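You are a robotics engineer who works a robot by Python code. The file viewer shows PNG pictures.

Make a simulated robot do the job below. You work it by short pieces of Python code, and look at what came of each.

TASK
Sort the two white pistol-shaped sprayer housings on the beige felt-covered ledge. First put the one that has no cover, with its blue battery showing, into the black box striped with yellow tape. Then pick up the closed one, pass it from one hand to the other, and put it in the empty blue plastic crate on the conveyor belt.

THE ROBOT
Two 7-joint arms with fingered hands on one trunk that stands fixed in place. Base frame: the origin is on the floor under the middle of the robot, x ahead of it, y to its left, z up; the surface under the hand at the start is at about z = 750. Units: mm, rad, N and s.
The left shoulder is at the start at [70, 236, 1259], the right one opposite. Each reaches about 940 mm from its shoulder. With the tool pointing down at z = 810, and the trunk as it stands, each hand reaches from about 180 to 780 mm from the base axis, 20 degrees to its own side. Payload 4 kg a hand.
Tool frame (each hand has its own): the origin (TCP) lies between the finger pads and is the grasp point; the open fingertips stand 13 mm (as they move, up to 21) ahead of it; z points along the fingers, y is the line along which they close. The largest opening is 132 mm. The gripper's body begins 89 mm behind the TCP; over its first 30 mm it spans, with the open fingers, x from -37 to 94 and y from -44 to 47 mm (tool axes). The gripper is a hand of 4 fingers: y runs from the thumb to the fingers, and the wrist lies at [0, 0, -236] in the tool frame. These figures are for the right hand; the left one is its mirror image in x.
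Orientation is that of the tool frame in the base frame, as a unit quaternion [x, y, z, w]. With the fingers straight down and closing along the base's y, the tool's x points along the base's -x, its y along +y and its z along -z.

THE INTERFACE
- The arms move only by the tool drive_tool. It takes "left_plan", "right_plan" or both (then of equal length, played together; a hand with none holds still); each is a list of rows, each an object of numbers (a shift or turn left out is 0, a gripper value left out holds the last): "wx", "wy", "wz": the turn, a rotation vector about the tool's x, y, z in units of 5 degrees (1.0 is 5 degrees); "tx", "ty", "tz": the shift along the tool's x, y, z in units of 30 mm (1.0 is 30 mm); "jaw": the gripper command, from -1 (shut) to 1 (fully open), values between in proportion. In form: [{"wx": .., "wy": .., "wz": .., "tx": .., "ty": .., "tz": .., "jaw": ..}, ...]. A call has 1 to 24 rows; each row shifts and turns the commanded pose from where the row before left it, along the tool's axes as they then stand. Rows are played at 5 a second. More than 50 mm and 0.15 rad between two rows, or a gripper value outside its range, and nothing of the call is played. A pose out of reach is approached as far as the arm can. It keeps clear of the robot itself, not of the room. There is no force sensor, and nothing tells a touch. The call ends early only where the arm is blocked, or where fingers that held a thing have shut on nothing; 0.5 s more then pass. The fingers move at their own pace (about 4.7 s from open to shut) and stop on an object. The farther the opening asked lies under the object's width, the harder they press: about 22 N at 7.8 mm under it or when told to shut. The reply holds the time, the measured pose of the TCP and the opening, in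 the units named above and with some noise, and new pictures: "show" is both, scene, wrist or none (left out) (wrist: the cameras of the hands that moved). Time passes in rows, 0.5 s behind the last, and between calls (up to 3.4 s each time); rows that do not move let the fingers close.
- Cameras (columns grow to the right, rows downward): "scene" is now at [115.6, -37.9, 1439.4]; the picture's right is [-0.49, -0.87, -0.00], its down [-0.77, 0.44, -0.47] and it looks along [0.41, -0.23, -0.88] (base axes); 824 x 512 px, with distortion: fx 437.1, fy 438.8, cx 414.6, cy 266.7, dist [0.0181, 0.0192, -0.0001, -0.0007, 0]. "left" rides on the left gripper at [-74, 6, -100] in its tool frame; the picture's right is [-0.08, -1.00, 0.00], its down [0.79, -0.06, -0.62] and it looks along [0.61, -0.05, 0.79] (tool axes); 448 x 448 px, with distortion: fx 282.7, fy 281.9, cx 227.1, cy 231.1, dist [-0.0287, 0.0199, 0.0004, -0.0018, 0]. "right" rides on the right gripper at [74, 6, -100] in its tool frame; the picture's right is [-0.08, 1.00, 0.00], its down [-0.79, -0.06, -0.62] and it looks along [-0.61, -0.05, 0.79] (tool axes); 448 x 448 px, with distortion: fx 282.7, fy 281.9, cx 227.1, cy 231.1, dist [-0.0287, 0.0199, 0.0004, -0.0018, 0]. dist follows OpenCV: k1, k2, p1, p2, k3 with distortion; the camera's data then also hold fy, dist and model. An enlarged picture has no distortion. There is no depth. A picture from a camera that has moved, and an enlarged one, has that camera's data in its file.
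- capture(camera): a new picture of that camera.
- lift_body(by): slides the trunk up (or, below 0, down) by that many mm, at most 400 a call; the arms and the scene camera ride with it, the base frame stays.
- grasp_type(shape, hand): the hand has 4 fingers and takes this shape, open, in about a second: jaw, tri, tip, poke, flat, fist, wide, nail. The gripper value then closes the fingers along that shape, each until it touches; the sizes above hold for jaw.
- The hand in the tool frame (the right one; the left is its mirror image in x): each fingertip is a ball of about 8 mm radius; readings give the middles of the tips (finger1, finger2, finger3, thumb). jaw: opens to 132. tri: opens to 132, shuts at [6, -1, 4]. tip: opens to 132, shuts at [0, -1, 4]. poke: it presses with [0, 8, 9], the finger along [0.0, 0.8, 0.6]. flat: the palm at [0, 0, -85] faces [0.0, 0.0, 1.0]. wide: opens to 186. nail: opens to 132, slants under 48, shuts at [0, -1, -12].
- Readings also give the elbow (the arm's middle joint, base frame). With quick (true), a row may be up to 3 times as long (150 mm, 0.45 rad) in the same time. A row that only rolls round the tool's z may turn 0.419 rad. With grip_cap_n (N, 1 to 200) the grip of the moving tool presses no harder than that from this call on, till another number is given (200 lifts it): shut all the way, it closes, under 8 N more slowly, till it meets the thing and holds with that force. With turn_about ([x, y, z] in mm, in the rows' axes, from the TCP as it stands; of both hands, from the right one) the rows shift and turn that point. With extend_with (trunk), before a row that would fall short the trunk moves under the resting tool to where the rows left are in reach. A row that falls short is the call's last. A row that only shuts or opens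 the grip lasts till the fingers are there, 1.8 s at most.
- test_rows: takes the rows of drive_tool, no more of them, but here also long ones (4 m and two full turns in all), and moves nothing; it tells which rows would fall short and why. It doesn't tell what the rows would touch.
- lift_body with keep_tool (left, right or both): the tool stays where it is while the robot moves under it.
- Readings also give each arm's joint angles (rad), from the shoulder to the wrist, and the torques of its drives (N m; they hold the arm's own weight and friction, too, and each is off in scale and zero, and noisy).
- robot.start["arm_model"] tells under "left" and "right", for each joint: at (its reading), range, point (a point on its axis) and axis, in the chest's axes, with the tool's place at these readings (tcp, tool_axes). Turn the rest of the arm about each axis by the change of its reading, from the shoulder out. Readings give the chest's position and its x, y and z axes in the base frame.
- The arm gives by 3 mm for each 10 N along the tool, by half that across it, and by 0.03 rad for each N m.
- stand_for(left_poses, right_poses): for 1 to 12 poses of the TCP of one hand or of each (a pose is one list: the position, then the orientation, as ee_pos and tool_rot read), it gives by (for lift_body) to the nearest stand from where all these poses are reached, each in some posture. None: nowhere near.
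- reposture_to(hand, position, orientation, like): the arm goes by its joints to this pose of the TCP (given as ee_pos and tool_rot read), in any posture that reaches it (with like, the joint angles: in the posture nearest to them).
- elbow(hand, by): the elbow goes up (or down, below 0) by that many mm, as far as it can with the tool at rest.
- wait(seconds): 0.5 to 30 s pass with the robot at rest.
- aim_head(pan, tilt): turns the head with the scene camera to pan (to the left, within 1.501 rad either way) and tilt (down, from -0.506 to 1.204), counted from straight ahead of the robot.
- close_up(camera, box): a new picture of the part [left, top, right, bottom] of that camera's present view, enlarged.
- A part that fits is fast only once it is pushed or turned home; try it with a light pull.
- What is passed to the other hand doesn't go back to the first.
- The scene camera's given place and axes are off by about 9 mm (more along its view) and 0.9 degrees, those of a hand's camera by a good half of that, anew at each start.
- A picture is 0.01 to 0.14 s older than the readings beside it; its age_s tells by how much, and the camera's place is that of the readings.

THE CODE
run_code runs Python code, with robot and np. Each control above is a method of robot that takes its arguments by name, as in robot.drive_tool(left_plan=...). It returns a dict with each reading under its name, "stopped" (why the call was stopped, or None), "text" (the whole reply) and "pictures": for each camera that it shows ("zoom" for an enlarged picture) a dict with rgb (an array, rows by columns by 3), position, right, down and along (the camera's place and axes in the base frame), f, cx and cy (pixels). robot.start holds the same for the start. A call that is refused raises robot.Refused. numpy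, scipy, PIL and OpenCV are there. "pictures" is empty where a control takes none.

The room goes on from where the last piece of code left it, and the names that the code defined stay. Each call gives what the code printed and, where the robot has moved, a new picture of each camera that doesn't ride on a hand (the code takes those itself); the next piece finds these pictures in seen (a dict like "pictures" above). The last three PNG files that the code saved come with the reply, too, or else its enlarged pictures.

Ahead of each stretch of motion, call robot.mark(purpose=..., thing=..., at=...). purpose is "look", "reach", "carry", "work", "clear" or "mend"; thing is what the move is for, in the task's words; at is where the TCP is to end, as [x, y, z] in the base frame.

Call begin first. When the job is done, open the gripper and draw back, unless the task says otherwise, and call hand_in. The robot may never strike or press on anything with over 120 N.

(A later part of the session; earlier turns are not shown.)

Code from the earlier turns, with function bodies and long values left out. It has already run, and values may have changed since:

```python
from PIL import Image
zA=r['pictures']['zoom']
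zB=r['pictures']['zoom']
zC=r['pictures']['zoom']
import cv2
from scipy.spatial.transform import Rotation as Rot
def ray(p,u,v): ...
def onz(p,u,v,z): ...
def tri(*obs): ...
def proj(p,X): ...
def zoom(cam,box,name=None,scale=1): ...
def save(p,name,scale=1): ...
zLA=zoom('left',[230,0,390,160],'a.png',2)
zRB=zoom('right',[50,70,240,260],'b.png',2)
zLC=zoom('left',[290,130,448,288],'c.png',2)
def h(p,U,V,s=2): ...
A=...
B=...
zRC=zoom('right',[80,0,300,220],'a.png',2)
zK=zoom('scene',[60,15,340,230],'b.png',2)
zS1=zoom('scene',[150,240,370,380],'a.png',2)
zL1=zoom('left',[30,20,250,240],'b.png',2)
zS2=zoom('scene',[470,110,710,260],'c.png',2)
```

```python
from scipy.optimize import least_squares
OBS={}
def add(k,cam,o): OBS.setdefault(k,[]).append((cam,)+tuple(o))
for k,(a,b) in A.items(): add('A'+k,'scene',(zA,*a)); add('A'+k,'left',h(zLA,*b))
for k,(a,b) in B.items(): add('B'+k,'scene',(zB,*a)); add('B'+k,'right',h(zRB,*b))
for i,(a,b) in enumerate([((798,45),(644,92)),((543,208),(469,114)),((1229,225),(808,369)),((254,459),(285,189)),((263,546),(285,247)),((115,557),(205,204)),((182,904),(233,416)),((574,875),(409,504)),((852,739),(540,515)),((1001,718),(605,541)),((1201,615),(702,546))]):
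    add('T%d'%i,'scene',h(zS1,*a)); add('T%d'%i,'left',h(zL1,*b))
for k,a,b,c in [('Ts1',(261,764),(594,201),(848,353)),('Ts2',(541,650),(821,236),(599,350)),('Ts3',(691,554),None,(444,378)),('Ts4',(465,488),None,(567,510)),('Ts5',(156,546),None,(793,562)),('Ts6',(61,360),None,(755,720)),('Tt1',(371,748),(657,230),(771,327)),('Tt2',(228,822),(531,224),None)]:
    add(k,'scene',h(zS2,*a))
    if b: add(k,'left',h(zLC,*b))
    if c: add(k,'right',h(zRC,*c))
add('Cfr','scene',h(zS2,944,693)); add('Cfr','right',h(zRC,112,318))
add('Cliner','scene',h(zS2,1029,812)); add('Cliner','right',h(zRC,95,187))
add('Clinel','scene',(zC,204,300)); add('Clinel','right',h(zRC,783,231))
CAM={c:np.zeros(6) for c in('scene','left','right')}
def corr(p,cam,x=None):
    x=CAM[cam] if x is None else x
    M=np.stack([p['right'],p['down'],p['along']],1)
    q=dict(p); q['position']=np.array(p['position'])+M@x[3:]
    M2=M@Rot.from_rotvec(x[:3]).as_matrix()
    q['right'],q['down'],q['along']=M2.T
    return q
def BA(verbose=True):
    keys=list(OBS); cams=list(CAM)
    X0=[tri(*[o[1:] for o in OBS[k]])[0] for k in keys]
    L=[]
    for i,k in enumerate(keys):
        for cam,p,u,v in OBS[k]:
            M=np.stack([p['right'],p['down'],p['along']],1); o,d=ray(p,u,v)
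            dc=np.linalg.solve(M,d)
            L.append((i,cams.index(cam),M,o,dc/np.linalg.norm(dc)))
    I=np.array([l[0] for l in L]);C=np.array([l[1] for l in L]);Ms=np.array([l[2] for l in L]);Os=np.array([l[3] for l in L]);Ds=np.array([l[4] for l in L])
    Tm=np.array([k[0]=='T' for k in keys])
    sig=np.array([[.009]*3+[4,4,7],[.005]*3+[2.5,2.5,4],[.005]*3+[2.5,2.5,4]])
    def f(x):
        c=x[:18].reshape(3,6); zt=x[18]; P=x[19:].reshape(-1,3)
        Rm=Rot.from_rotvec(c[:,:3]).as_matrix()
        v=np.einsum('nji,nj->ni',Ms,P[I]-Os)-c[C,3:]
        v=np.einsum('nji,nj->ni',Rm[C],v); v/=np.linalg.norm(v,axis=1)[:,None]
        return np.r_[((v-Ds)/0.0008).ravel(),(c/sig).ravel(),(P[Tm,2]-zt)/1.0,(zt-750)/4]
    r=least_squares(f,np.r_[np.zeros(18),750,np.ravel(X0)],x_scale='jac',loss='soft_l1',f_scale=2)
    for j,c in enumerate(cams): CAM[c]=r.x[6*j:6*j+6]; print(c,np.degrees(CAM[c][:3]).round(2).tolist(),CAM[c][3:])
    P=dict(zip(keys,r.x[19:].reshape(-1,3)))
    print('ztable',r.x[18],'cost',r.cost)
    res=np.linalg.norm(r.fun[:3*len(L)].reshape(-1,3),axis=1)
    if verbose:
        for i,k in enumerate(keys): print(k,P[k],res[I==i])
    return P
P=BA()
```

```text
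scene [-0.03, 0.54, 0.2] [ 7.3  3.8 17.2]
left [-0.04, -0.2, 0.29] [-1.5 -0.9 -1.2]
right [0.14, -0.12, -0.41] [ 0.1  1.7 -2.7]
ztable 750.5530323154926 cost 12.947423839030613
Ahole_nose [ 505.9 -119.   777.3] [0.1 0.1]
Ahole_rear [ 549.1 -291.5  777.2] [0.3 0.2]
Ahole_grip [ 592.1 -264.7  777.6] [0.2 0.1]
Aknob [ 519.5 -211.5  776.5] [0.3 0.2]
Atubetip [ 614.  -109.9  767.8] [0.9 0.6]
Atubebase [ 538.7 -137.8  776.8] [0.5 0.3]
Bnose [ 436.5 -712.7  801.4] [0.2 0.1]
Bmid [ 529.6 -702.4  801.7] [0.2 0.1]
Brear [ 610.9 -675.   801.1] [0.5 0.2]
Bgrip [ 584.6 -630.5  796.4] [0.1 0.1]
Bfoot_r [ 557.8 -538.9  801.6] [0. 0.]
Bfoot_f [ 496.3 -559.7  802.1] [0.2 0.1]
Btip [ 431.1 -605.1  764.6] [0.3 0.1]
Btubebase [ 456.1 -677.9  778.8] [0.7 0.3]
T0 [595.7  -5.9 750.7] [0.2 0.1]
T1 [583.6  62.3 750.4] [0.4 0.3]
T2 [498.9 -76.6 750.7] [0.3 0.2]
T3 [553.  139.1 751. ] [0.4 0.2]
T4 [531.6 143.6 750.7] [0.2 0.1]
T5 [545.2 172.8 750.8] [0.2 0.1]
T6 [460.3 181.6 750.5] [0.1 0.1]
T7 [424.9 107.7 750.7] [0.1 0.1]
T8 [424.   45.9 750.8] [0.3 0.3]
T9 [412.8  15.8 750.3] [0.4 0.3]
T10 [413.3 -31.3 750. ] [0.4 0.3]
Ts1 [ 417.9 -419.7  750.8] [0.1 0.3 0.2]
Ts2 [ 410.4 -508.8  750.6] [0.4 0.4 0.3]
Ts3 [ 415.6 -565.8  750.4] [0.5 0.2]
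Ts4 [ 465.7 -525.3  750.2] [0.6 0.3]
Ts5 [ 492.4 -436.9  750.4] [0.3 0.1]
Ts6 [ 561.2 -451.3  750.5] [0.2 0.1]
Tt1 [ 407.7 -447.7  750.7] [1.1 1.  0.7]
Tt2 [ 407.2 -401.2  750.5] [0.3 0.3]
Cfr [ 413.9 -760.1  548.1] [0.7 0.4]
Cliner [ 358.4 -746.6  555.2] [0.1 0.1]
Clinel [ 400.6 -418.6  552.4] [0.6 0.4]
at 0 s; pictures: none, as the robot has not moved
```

```python
def top(p,cam,z,xr,yr,s=3,name='a.png',step=20):
    q=corr(p,cam)
    xs=np.arange(xr[1],xr[0],-1/s); ys=np.arange(yr[1],yr[0],-1/s)
    X,Y=np.meshgrid(xs,ys,indexing='ij')
    uv=proj(q,np.stack([X.ravel(),Y.ravel(),np.full(X.size,z)],1)).reshape(*X.shape,2).astype(np.float32)
    im=cv2.remap(p['rgb'],uv[...,0],uv[...,1],cv2.INTER_CUBIC); ov=im.copy()
    for x in range(int(np.ceil(xr[0]/step))*step,xr[1],step):
        r=int((xr[1]-x)*s); cv2.line(ov,(0,r),(im.shape[1],r),(255,0,0),1)
    for y in range(int(np.ceil(yr[0]/step))*step,yr[1],step):
        c=int((yr[1]-y)*s); cv2.line(ov,(c,0),(c,im.shape[0]),(255,0,0),1)
    im=cv2.addWeighted(im,.7,ov,.3,0)
    for x in range(int(np.ceil(xr[0]/step))*step,xr[1],step): cv2.putText(im,str(x),(2,int((xr[1]-x)*s)-2),0,.4,(255,255,0),1)
    for y in range(int(np.ceil(yr[0]/step))*step,yr[1],step): cv2.putText(im,str(y),(int((yr[1]-y)*s)+2,12),0,.4,(255,255,0),1)
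    Image.fromarray(im).save(name)
top(zA,'scene',777,(450,720),(-340,-60),3,'a.png')
top(zRB,'right',780,(390,660),(-770,-500),3,'b.png')
top(zK,'scene',900,(600,1000),(-300,200),2,'c.png',50)
cl=corr(zLC,'left');cs=corr(zC,'scene');cr=corr(zRC,'right')
print('box rim: near-left',onz(*h(cl,135,521),552),'near edge',onz(*h(cl,445,574),552),'right edge',onz(*h(cl,720,540),552),onz(*h(cl,835,402),552))
print('far-left',onz(cs,163,230,552),'far-right',onz(cs,590,75,552))
print('floor line l',tri((cs,244,356),h(cr,672,191)))
print('floor far corner', tri((cs,432,210),h(cr,471,287)))
for z in (380,400,420,440): print(z,onz(*h(cr,672,191),z),onz(*h(cr,182,168),z),onz(*h(cl,83,397),z),onz(cs,134,320,z))
ck=corr(zK,'scene')
for z in (740,750): print(z,[onz(*h(ck,*a),z) for a in [(741,958),(868,893),(989,831),(1106,771),(1219,712),(1329,657),(606,955),(1378,569)]])
for z in (870,880,890,900): print(z,[onz(*h(ck,*a),z) for a in [(597,777),(743,707),(884,641),(1019,575),(1148,513),(1271,452)]])
```

```text
box rim: near-left [ 125.1 -377.9  552. ] near edge [  99.9 -570.   552. ] right edge [ 135.6 -719.   552. ] [ 230.5 -735.3  552. ]
far-left [ 456.9 -424.9  552. ] far-right [ 411.2 -757.8  552. ]
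floor line l (array([ 388.3, -467.3,  435.8]), [1.7, 1.7])
floor far corner (array([ 394.1, -578.2,  564.4]), [18.5, 18.5])
380 [ 394.3 -464.1  380. ] [ 361.  -757.4  380. ] [ 102.5 -390.8  380. ] [ 469.2 -435.5  380. ]
400 [ 392.7 -465.   400. ] [ 360.3 -751.2  400. ] [ 114.4 -383.6  400. ] [ 462.4 -428.1  400. ]
420 [ 391.1 -465.9  420. ] [ 359.5 -744.9  420. ] [ 126.3 -376.3  420. ] [ 455.7 -420.6  420. ]
440 [ 389.5 -466.8  440. ] [ 358.7 -738.7  440. ] [ 138.2 -369.   440. ] [ 448.9 -413.2  440. ]
740 [array([728.2,  88. , 740. ]), array([733.9,  35.6, 740. ]), array([739.6, -16.2, 740. ]), array([745.3, -68.1, 740. ]), array([ 751.6, -120.1,  740. ]), array([ 756.6, -172. ,  740. ]), array([755.5, 133.1, 740. ]), array([ 792.3, -210.6,  740. ])]
750 [array([719.2,  86.1, 750. ]), array([724.8,  34.4, 750. ]), array([730.5, -16.7, 750. ]), array([736.1, -67.8, 750. ]), array([ 742.3, -119. ,  750. ]), array([ 747.2, -170.1,  750. ]), array([746.1, 130.5, 750. ]), array([ 782.4, -208.2,  750. ])]
870 [array([706.1,  82.9, 870. ]), array([711.8,  32.5, 870. ]), array([716.8, -18. , 870. ]), array([723. , -68.7, 870. ]), array([ 728.7, -118.9,  870. ]), array([ 735.3, -168.9,  870. ])]
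880 [array([695.4,  80.5, 880. ]), array([701.,  31., 880.]), array([705.9, -18.5, 880. ]), array([712. , -68.3, 880. ]), array([ 717.7, -117.6,  880. ]), array([ 724.1, -166.7,  880. ])]
890 [array([684.8,  78.2, 890. ]), array([690.2,  29.6, 890. ]), array([695. , -19.1, 890. ]), array([701.1, -67.9, 890. ]), array([ 706.6, -116.3,  890. ]), array([ 712.9, -164.5,  890. ])]
900 [array([674.1,  75.8, 900. ]), array([679.4,  28.2, 900. ]), array([684.2, -19.6, 900. ]), array([690.1, -67.5, 900. ]), array([ 695.5, -115. ,  900. ]), array([ 701.7, -162.3,  900. ])]
at 0 s; pictures: a.png, b.png, c.png
```

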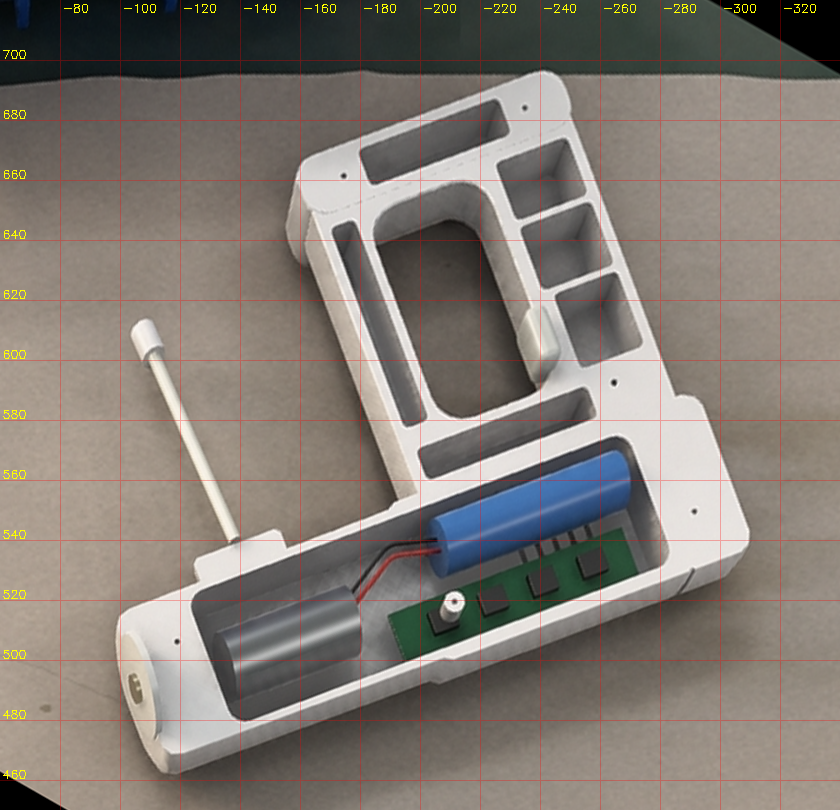

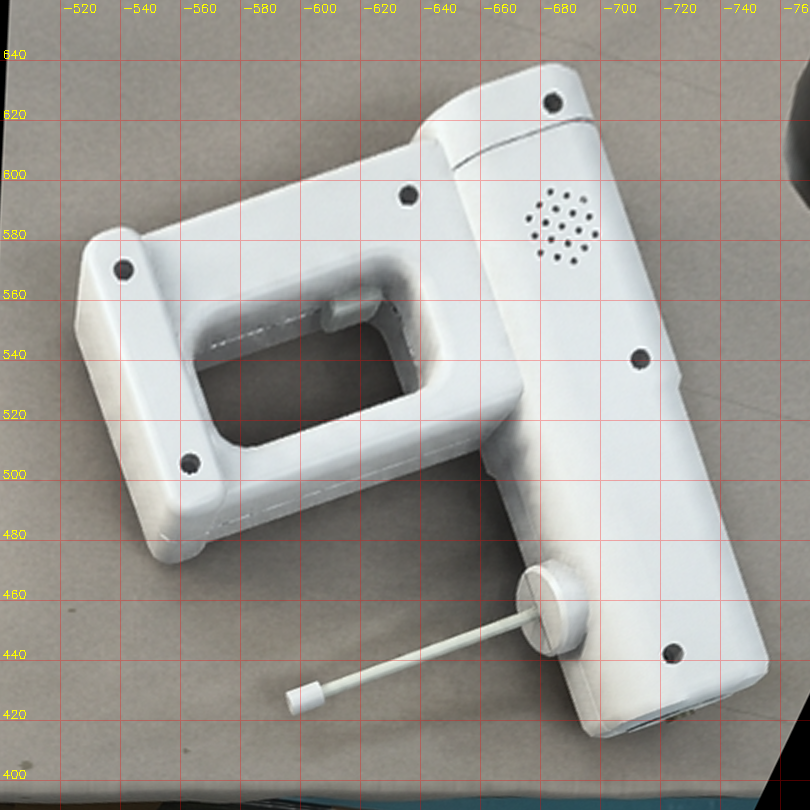

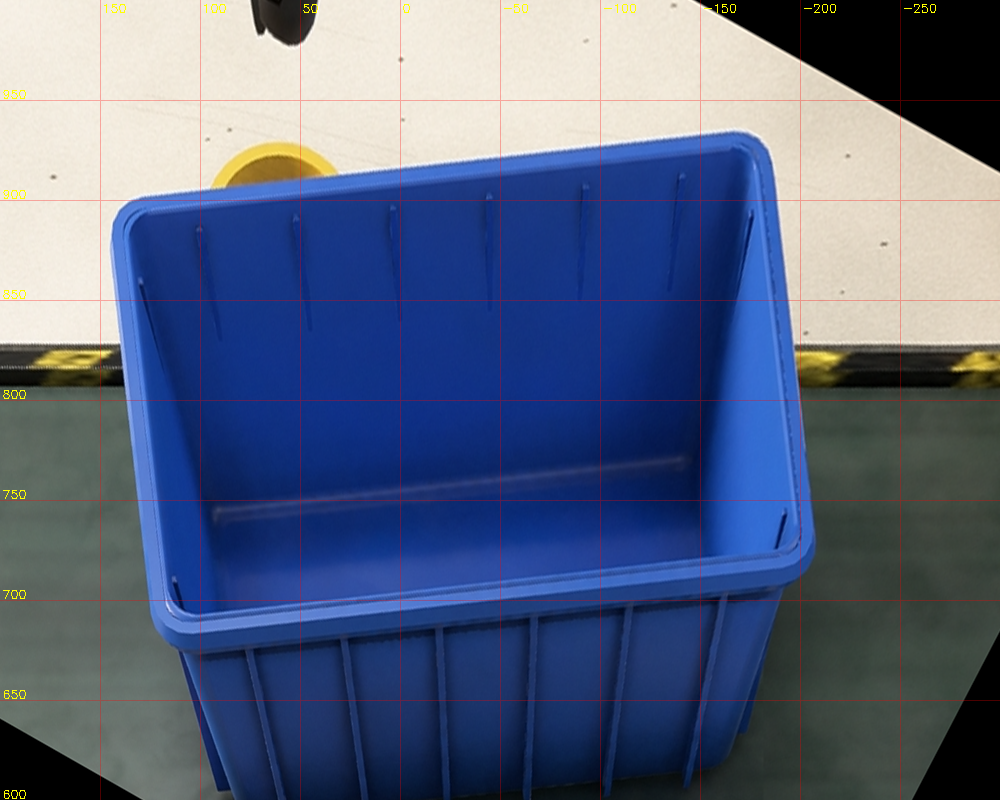

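```python
zF=zoom('scene',[545,0,725,110],'a.png',2)
zR3=zoom('right',[80,200,400,448],'b.png',2)
zS3=zoom('scene',[270,0,570,180],'c.png',2)
# belt plane sweep
def samp(p,cam,X):
    uv=proj(corr(p,cam),X.reshape(-1,3)).reshape(*X.shape[:2],2).astype(np.float32)
    g=cv2.cvtColor(p['rgb'],cv2.COLOR_RGB2GRAY).astype(np.float32)
    im=cv2.remap(g,uv[...,0],uv[...,1],cv2.INTER_LINEAR)
    return cv2.GaussianBlur(im,(0,0),2)-cv2.GaussianBlur(im,(0,0),10)
for z in range(720,770,3):
    X,Y=np.meshgrid(np.arange(760,930,1.5),np.arange(-620,-360,1.5),indexing='ij');G=np.stack([X,Y,X*0+z],-1)
    a=samp(zR3,'right',G);b=samp(zS3,'scene',G); print(z,round(float(np.corrcoef(a.ravel(),b.ravel())[0,1]),2),end='; ')
AM=robot.start['arm_model']
def fk(hand,q,chest=np.array([3.2,-3,1259.2]),full=False):
    m=AM[hand]; Rm=np.eye(3); t=np.zeros(3); pts=[];axs=[]
    for i in range(7):
        a=np.array(m['axis'][i]);a/=np.linalg.norm(a);p=np.array(m['point'][i])
        pts.append(Rm@p+t);axs.append(Rm@a)
        Ri=Rot.from_rotvec(a*(q[i]-m['at'][i])).as_matrix()
        t=Rm@(p-Ri@p)+t; Rm=Rm@Ri
    Cx=np.array(robot.start['chest axes']).T
    pos=Cx@(Rm@np.array(m['tcp'])+t)+chest; Ro=Cx@Rm@np.array(m['tool_axes']).T
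    if full: return pos,Ro,np.array(pts)@Cx.T+chest,np.array(axs)@Cx.T
    return pos,Ro
print()
for hd in('left','right'):
    p_,R_=fk(hd,robot.start[hd+'_joint angles']); print(p_,R_.round(3).tolist())
best=max((np.linalg.norm(np.subtract(*fk('left',[0,0,0,a,b,0,0],full=True)[2][[5,1]])),a,b) for a in np.arange(.035,.8,.05) for b in np.arange(-.4,.4,.05));print(best)
```

```text
720 0.32; 723 0.41; 726 0.49; 729 0.58; 732 0.67; 735 0.76; 738 0.83; 741 0.88; 744 0.88; 747 0.83; 750 0.75; 753 0.67; 756 0.57; 759 0.47; 762 0.37; 765 0.3; 768 0.24; 
[ 559.7  -69.1 1181.7] [[-1.0, -0.0, 0.002], [-0.0, 1.0, 0.0], [-0.002, 0.0, -1.0]]
[ 398.7 -506.1 1101.7] [[-1.0, 0.001, 0.003], [0.001, 1.0, -0.001], [-0.003, -0.001, -1.0]]
(np.float64(708.8961363660463), np.float64(0.18500000000000003), np.float64(-1.1102230246251565e-16))
at 0 s; pictures: a.png, b.png, c.png
```

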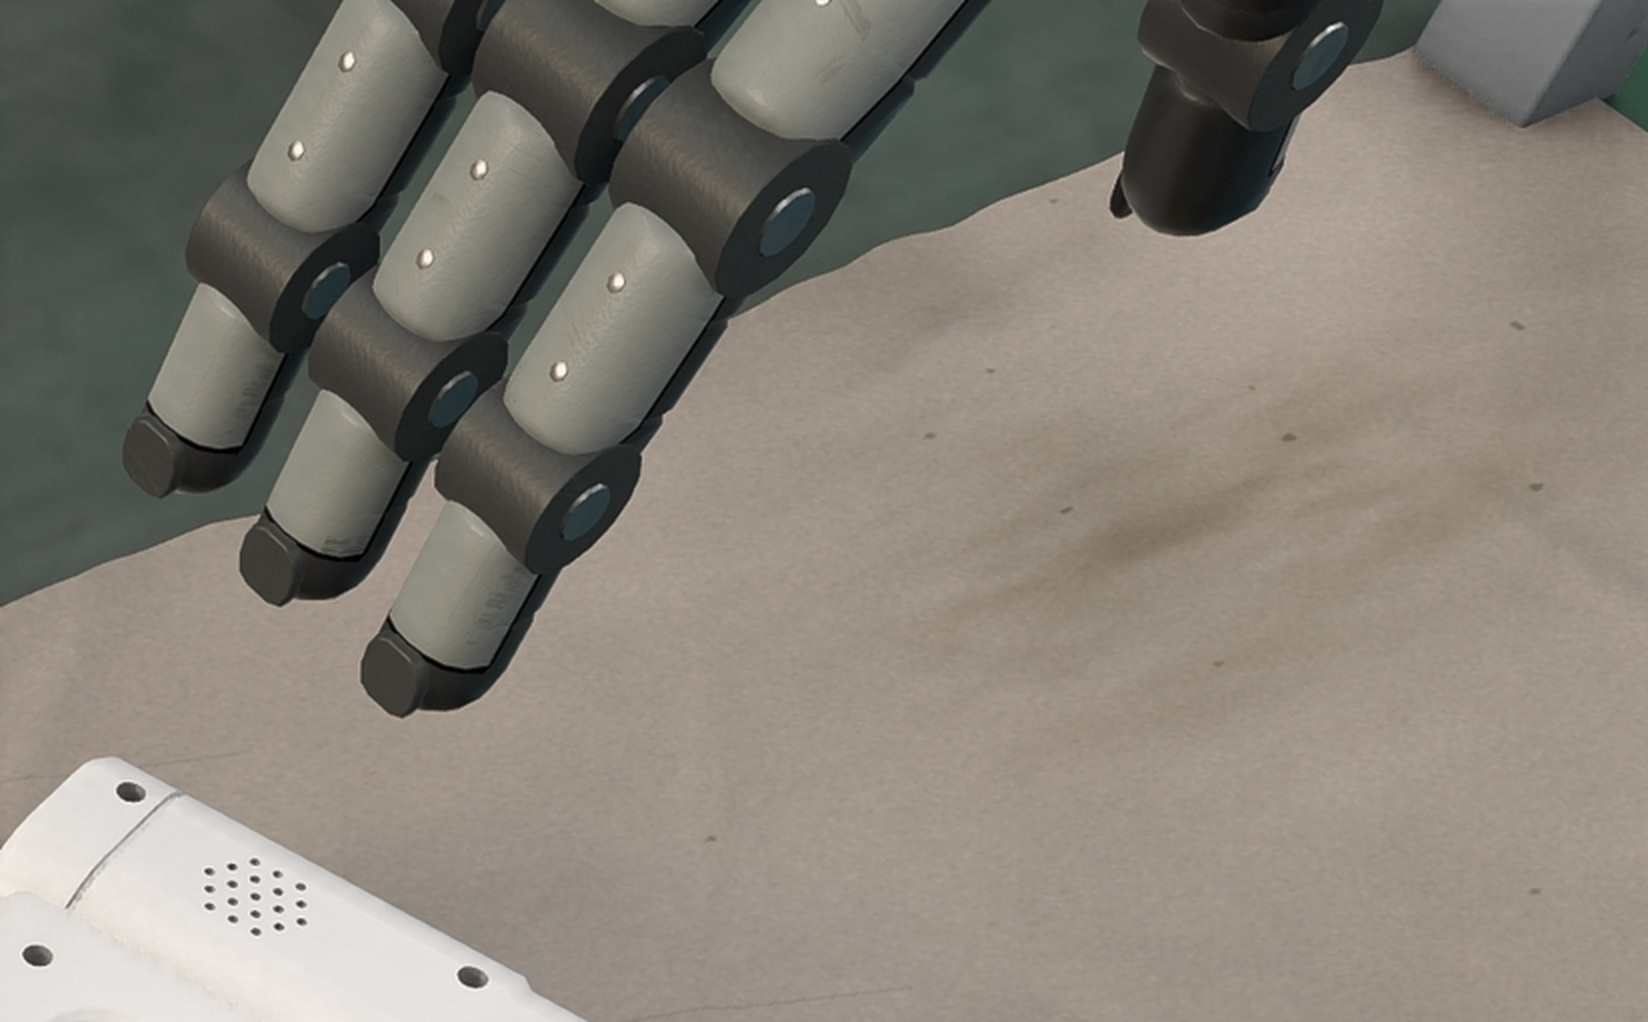

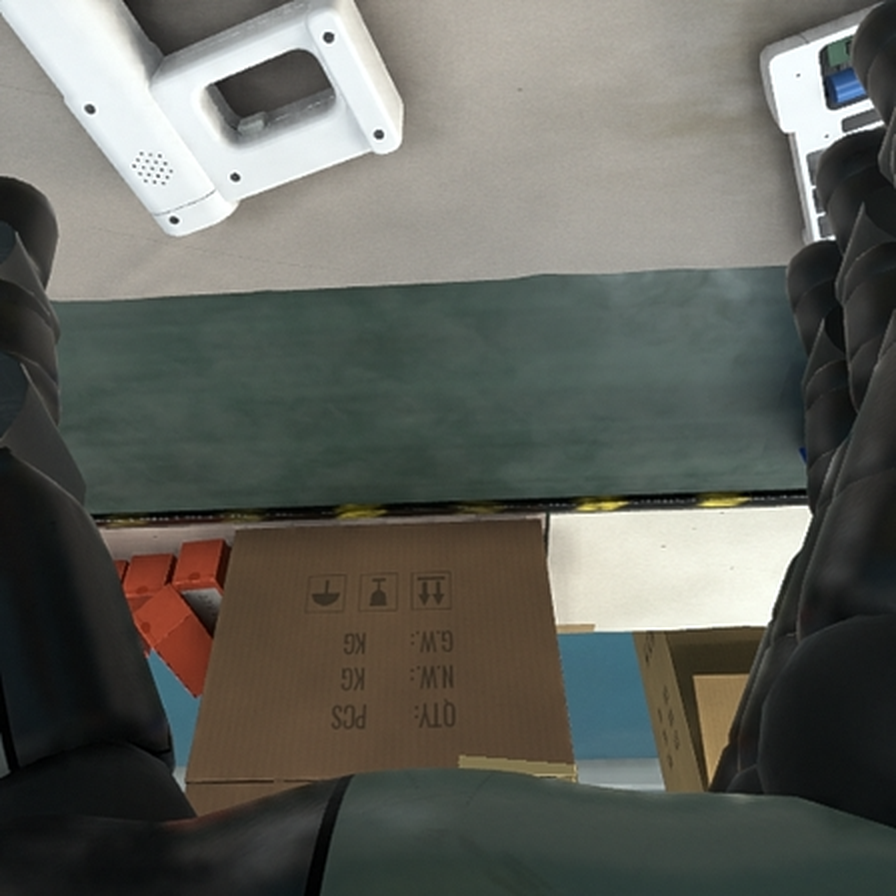

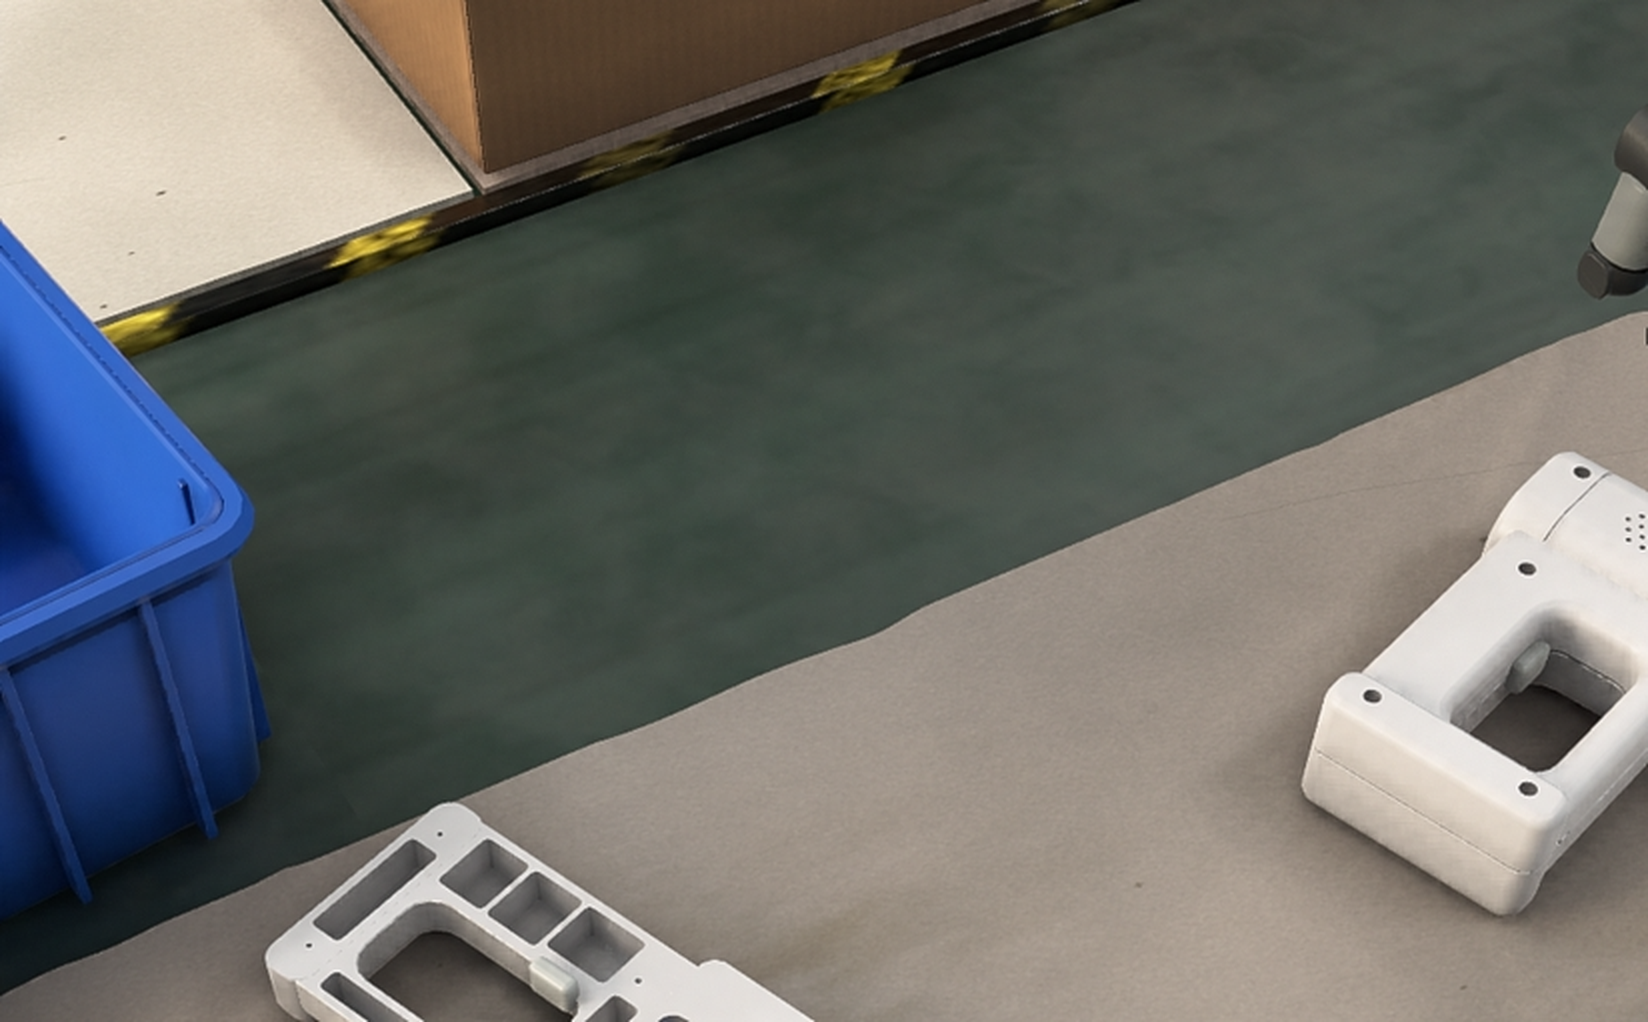

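```python
R0=np.diag([-1.,1,-1])
def Rz(d): return Rot.from_euler('z',d,degrees=True).as_matrix()
def Ry(d): return Rot.from_euler('y',d,degrees=True).as_matrix()
def Rx(d): return Rot.from_euler('x',d,degrees=True).as_matrix()
def pose(p,R): return list(map(float,p))+list(map(float,Rot.from_matrix(R).as_quat()))
Kc=np.array([835,-30,0.]);Ka=Rz(6.3)[:,0];Ku=Rz(6.3)[:,1];Z=np.array([0,0,1.])
for th in (20,22,24,26,28,30,32,35):
    R=Rz(6.3)@Ry(-th)@R0; p=Kc+7*Ka+60*Ku
    r=robot.stand_for(left_poses=[pose(p+778*Z,R),pose(p+935*Z,R)])
    r1=robot.stand_for(left_poses=[pose(p+778*Z,R)])
    print(th,R[:,2].round(2).tolist(),r['text'],'|',r1['text'])
top(zK,'scene',880,(650,1000),(-250,200),2,'a.png',25)
top(zK,'scene',747,(680,1000),(-250,200),2,'b.png',25)
```

```text
20 [0.34, 0.04, -0.94] by: None | by: None
22 [0.37, 0.04, -0.93] by: None | by: None
24 [0.4, 0.04, -0.91] by: None | by: None
26 [0.44, 0.05, -0.9] by: None | by: None
28 [0.47, 0.05, -0.88] by: None | by: None
30 [0.5, 0.05, -0.87] by: None | by: None
32 [0.53, 0.06, -0.85] by: None | by: None
35 [0.57, 0.06, -0.82] by: None | by: -300.0
at 0 s; pictures: scene, a.png, b.png
```

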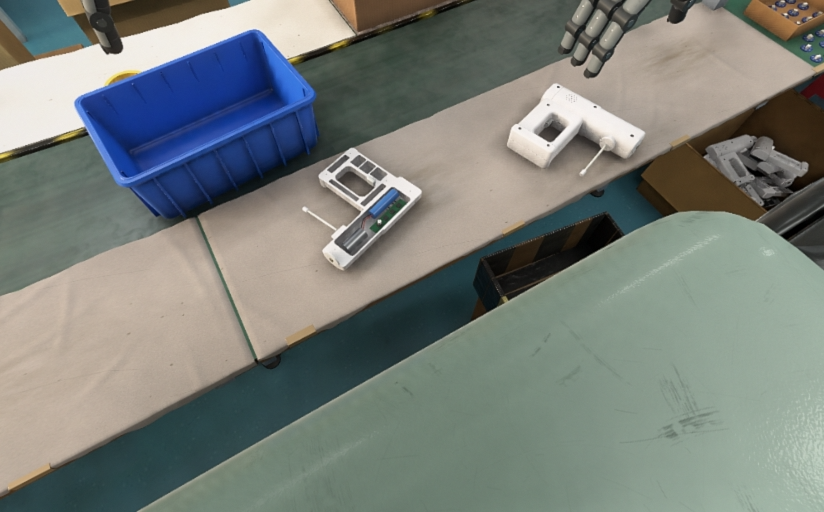

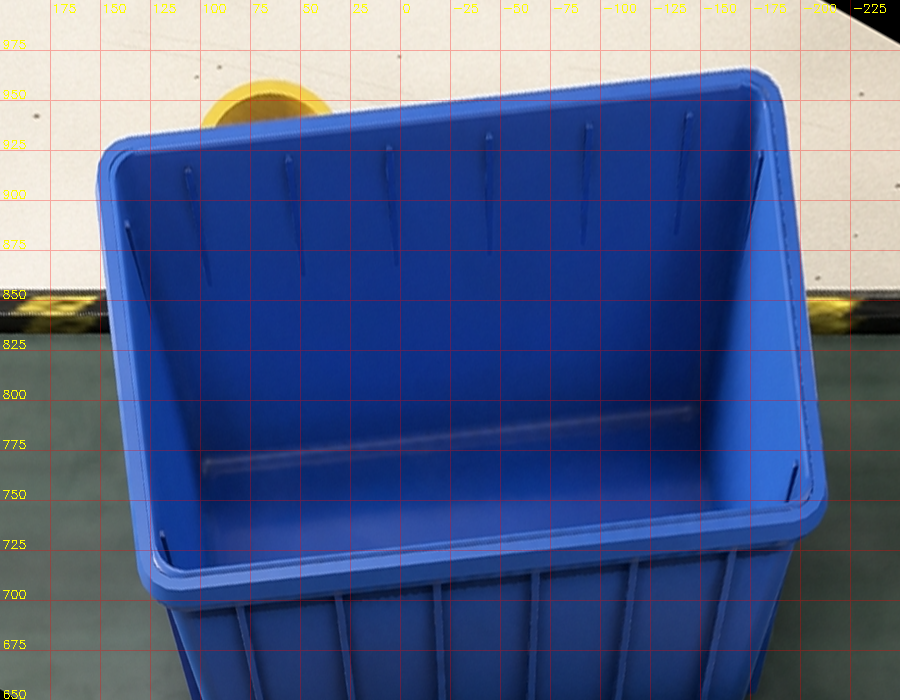

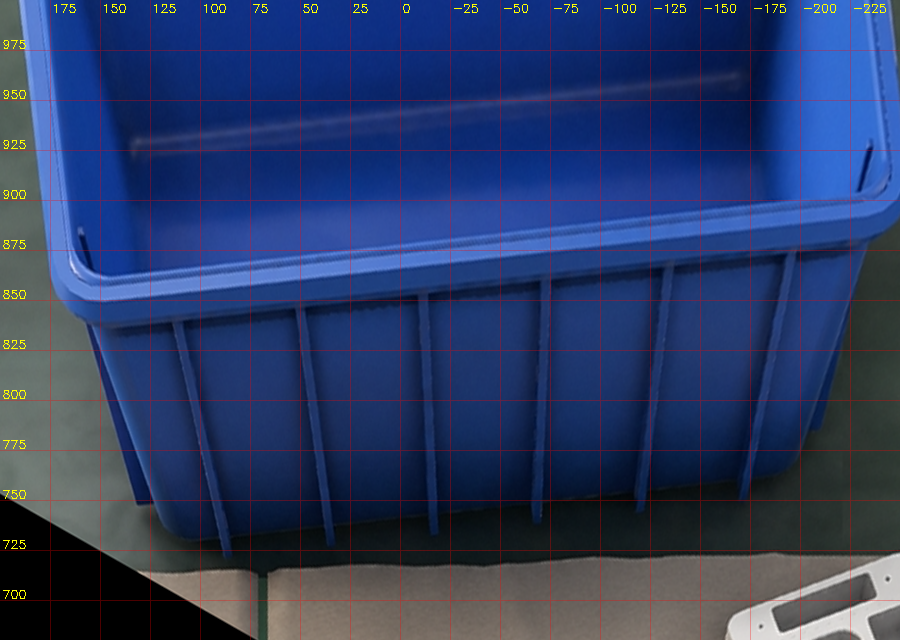

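```python
ST=dict(robot.start)
def cur(hd): return np.array(ST[hd+'_ee_pos'],float),Rot.from_quat(ST[hd+'_tool_rot']).as_matrix()
def row(p0,Ra,p1,Rb,jaw=None):
    t=Ra.T@(np.array(p1)-p0)/30; w=np.degrees(Rot.from_matrix(Ra.T@Rb).as_rotvec())/5
    d=dict(tx=t[0],ty=t[1],tz=t[2],wx=w[0],wy=w[1],wz=w[2]); d={k:round(float(v),4) for k,v in d.items()}
    if jaw is not None: d['jaw']=round(float(jaw),4)
    return d
def rows_of(ps,start):
    out=[];a=start
    for b in ps: out.append(row(a[0],a[1],b[0],b[1],b[2] if len(b)>2 else None)); a=b
    return out
for th in (22,25,28,31,35):
    R=Rz(6.3)@Ry(-th)@R0; p=Kc+7*Ka+60*Ku+(778+260)*Z
    r=robot.test_rows(left_plan=rows_of([(p-Ka*d,R) for d in (200,60,40,30,25,20,15,10,5,0,-5,-10)],cur('left')))
    print(th,np.linalg.norm(p-236*R[:,2]-[70,236,1259]),r['text'])
print(r.keys())
```

```text
22 710.8893910671662 left hand would fall short: row 4, 5, 6, 7, 8, 9, 10, 11, 12 (row 4: joint 3 at its end (1 is at the shoulder); short by 6.0 mm and 0.0 rad; no clear posture reaches the last pose from here; it does with the tool turned by [0.052, -0.524, 0.0] rad about the base axes; with extend_with the robot looks for a place from which the rows are in reach)
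left fingertips at the last pose, as now bent (base frame): [[858.0, 108.0, 1042.0], [837.0, 106.0, 1034.0], [816.0, 104.0, 1025.0], [853.0, -43.0, 1035.0]]
25 700.5803553342608 left hand would fall short: row 7, 8, 9, 10, 11, 12 (row 7: joint 3 at its end (1 is at the shoulder); short by 7.0 mm and 0.0 rad; another posture of the arm reaches the last pose; with extend_with the robot looks for a place from which the rows are in reach)
left fingertips at the last pose, as now bent (base frame): [[858.0, 108.0, 1044.0], [837.0, 106.0, 1034.0], [816.0, 104.0, 1024.0], [853.0, -43.0, 1035.0]]
28 690.5973297040317 left hand would fall short: row 10, 11, 12 (row 10: joint 3 at its end (1 is at the shoulder); short by 7.0 mm and 0.0 rad; another posture of the arm reaches the last pose; with extend_with the robot looks for a place from which the rows are in reach)
left fingertips at the last pose, as now bent (base frame): [[857.0, 108.0, 1045.0], [837.0, 106.0, 1034.0], [817.0, 104.0, 1024.0], [853.0, -43.0, 1036.0]]
31 680.9826028336156 left hand would fall short: row 12 (row 12: joint 3 at its end (1 is at the shoulder); short by 7.0 mm and 0.0 rad; another posture of the arm reaches the last pose; with extend_with the robot looks for a place from which the rows are in reach)
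left fingertips at the last pose, as now bent (base frame): [[857.0, 108.0, 1046.0], [838.0, 106.0, 1034.0], [818.0, 104.0, 1022.0], [854.0, -43.0, 1035.0]]
35 668.8097354094527 every row is in reach
left fingertips at the last pose, as now bent (base frame): [[857.0, 108.0, 1047.0], [838.0, 106.0, 1034.0], [819.0, 104.0, 1021.0], [854.0, -43.0, 1035.0]]
dict_keys(['stopped', 'text', 'every row is in reach', 'left fingertips at the last pose, as now bent (base frame)', 'pictures'])
at 0 s; pictures: scene
```

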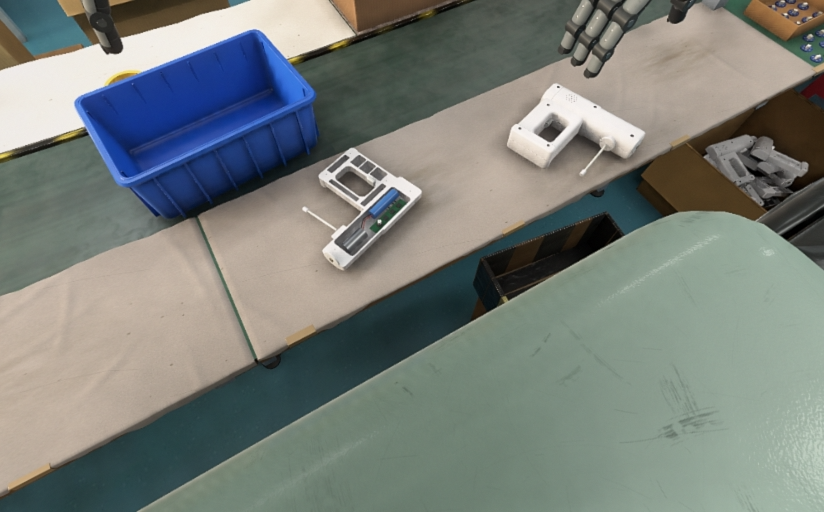

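```python
def CH(dz): return np.array([5.,-3,1259.2+dz])
def jac(hd,q,ch):
    p,R,pts,axs=fk(hd,q,ch,True)
    return p,R,np.r_[np.cross(axs,p-pts).T/300,axs.T],pts
def ik(hd,pt,Rt,q0,ch,it=60,mid=0.):
    rg=np.array(AM[hd]['range']);q=np.array(q0,float);lo,hi=rg[:,0]+.03,rg[:,1]-.03
    for i in range(it):
        p,R,J,pts=jac(hd,q,ch)
        e=np.r_[(pt-p)/300,Rot.from_matrix(Rt@R.T).as_rotvec()]
        if np.linalg.norm(e)<5e-4 and i>3: break
        act=np.ones(7)
        for _ in range(3):
            Ja=J*act; Ji=Ja.T@np.linalg.inv(Ja@Ja.T+1e-4*np.eye(6)); dq=Ji@e
            if mid and i<4:
                u=(q-rg.mean(1))/(rg[:,1]-rg[:,0])*2; dq+=(np.eye(7)-Ji@Ja)@(-mid*u**3*act)
            bad=((q<=lo+1e-6)&(dq<0))|((q>=hi-1e-6)&(dq>0))
            if not bad.any(): break
            act[bad]=0
        dq*=min(1,.3/max(1e-9,abs(dq).max())); q=np.clip(q+dq,lo,hi)
    return q,np.linalg.norm(e),pts
def sols(hd,pt,Rt,ch,n=40):
    rg=np.array(AM[hd]['range']);rs=np.random.RandomState(0);out=[]
    for _ in range(n):
        q,e,pts=ik(hd,pt,Rt,rg[:,0]+rs.rand(7)*(rg[:,1]-rg[:,0]),ch)
        if e<3e-3 and all(abs(q-o[0]).max()>.35 for o in out): out.append((q,pts[3]))
    out.sort(key=lambda o:o[0][2])
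    for q,el in out: print('  ',q.round(2).tolist(),'elbow',el,'margin',round(min((q-rg[:,0]).min(),(rg[:,1]-q).min()),2))
    return out
th=27
RLk=Rz(6.3)@Ry(-th)@R0; pk=Kc+7*Ka+60*Ku
print('crate');sols('left',pk+778*Z,RLk,CH(-230))
print('A');sols('right',np.array([549,-235,775.]),Rz(110.4)@R0,CH(0))
print('box');sols('right',np.array([205,-600,462.]),Rz(90)@R0,CH(-230))
print('B');sols('right',np.array([553,-673,785.]),Rz(198.6)@R0,CH(-230))
```

```text
crate
   [1.36, -0.18, -0.45, 0.37, -0.6, -1.22, 2.66] elbow [409.1 159.4 987. ] margin 0.22
   [1.22, -0.21, -0.33, 0.58, -0.16, -1.37, 2.21] elbow [398.4 151.9 941.4] margin 0.19
   [1.31, -0.37, -0.11, 0.37, 0.61, -1.21, 1.45] elbow [391.3 106.9 976.6] margin 0.03
   [1.7, -0.37, 2.53, 0.35, 0.61, 0.79, -0.47] elbow [ 402.1  126.  1046.7] margin 0.03
A
   [1.57, 0.57, -2.15, 1.5, -0.99, 0.04, -0.99] elbow [ 378.1 -400.3 1242.1] margin 0.41
   [1.11, 0.64, -1.36, 1.39, -1.43, -0.34, -1.24] elbow [ 340.4 -418.1 1133.5] margin 0.04
   [0.29, 0.06, -0.13, 1.58, 0.32, -1.88, 2.59] elbow [ 200.5 -253.4  936.1] margin 0.13
   [0.29, -0.06, 0.11, 1.59, -0.29, -1.88, 2.97] elbow [ 199.8 -219.3  935.8] margin 0.03
   [0.39, -0.2, 0.42, 1.49, -1.01, -1.96, -2.85] elbow [ 228.8 -179.   953.6] margin 0.04
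box
   [1.41, 1.69, -2.39, 1.68, -0.6, -0.07, -1.62] elbow [  48.2 -583.1 1010.1] margin 0.18
   [0.98, 1.66, -2.02, 1.69, -0.53, -0.05, -1.58] elbow [  62.4 -584.1 1019.1] margin 0.55
   [0.6, 1.65, -1.67, 1.69, -0.5, -0.04, -1.56] elbow [  71.  -584.4 1024.1] margin 0.82
   [0.11, 1.65, -1.23, 1.7, -0.45, -0.03, -1.53] elbow [  81.7 -584.2 1029.7] margin 0.82
   [-1.12, 1.96, -0.42, 1.71, 0.01, 0.02, -1.22] elbow [ 192.5 -561.6 1056.1] margin 0.03
   [-0.96, 1.1, 0.45, 1.62, -1.02, -0.29, -1.92] elbow [ -31.5 -551.3  922.7] margin 0.19
   [-0.64, 0.76, 0.66, 1.55, -1.39, -0.62, -2.16] elbow [ -51.5 -487.9  822.3] margin 0.08
   [-0.07, 0.06, 1.02, 1.68, 0.64, -1.72, 1.49] elbow [  63.7 -282.4  684. ] margin 0.29
   [-0.02, 0.0, 1.17, 1.71, 0.16, -1.7, 1.82] elbow [  75.9 -265.   682.1] margin 0.3
   [0.11, 0.01, 1.45, 1.67, -0.74, -1.73, 2.43] elbow [ 112.4 -269.4  684.9] margin 0.28
   [0.26, 0.1, 1.67, 1.54, -1.44, -1.84, 2.9] elbow [ 155.9 -301.4  697.7] margin 0.03
   [1.01, 0.28, 2.01, 1.57, 1.31, -0.54, -0.33] elbow [ 339.7 -360.1  844.9] margin 0.16
   [1.42, 0.58, 2.39, 1.65, 0.84, -0.18, -0.64] elbow [ 344.2 -442.6  964.4] margin 0.18
   [2.51, 1.42, 2.54, 1.7, -0.32, -0.0, -1.44] elbow [ 112.8 -581.7 1042.6] margin 0.03
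B
   [-1.12, 2.54, -0.75, 0.77, 0.93, 1.0, -1.89] elbow [ 327.4 -451.1 1127.3] margin 0.03
   [-0.96, 2.53, -0.5, 0.98, 0.23, 1.07, -2.46] elbow [ 313.7 -447.2 1164. ] margin 0.03
   [-0.95, 2.45, -0.21, 0.96, -0.41, 1.06, -2.95] elbow [ 303.5 -461.2 1159. ] margin 0.05
   [-1.07, 2.38, 0.14, 0.76, -0.97, 0.99, 2.87] elbow [ 310.2 -470.9 1125.4] margin 0.08
   [1.32, 0.78, 0.58, 0.28, -1.36, -1.98, 1.72] elbow [ 305.3 -492.   996.4] margin 0.03
   [1.87, 0.7, 2.36, 0.45, 1.3, 0.97, -1.52] elbow [ 319.  -475.3 1082.3] margin 0.17
   [2.13, 0.59, 2.54, 0.94, 0.5, 1.05, -2.25] elbow [ 320.2 -444.7 1155.7] margin 0.03
at 0 s; pictures: none, as the robot has not moved
```

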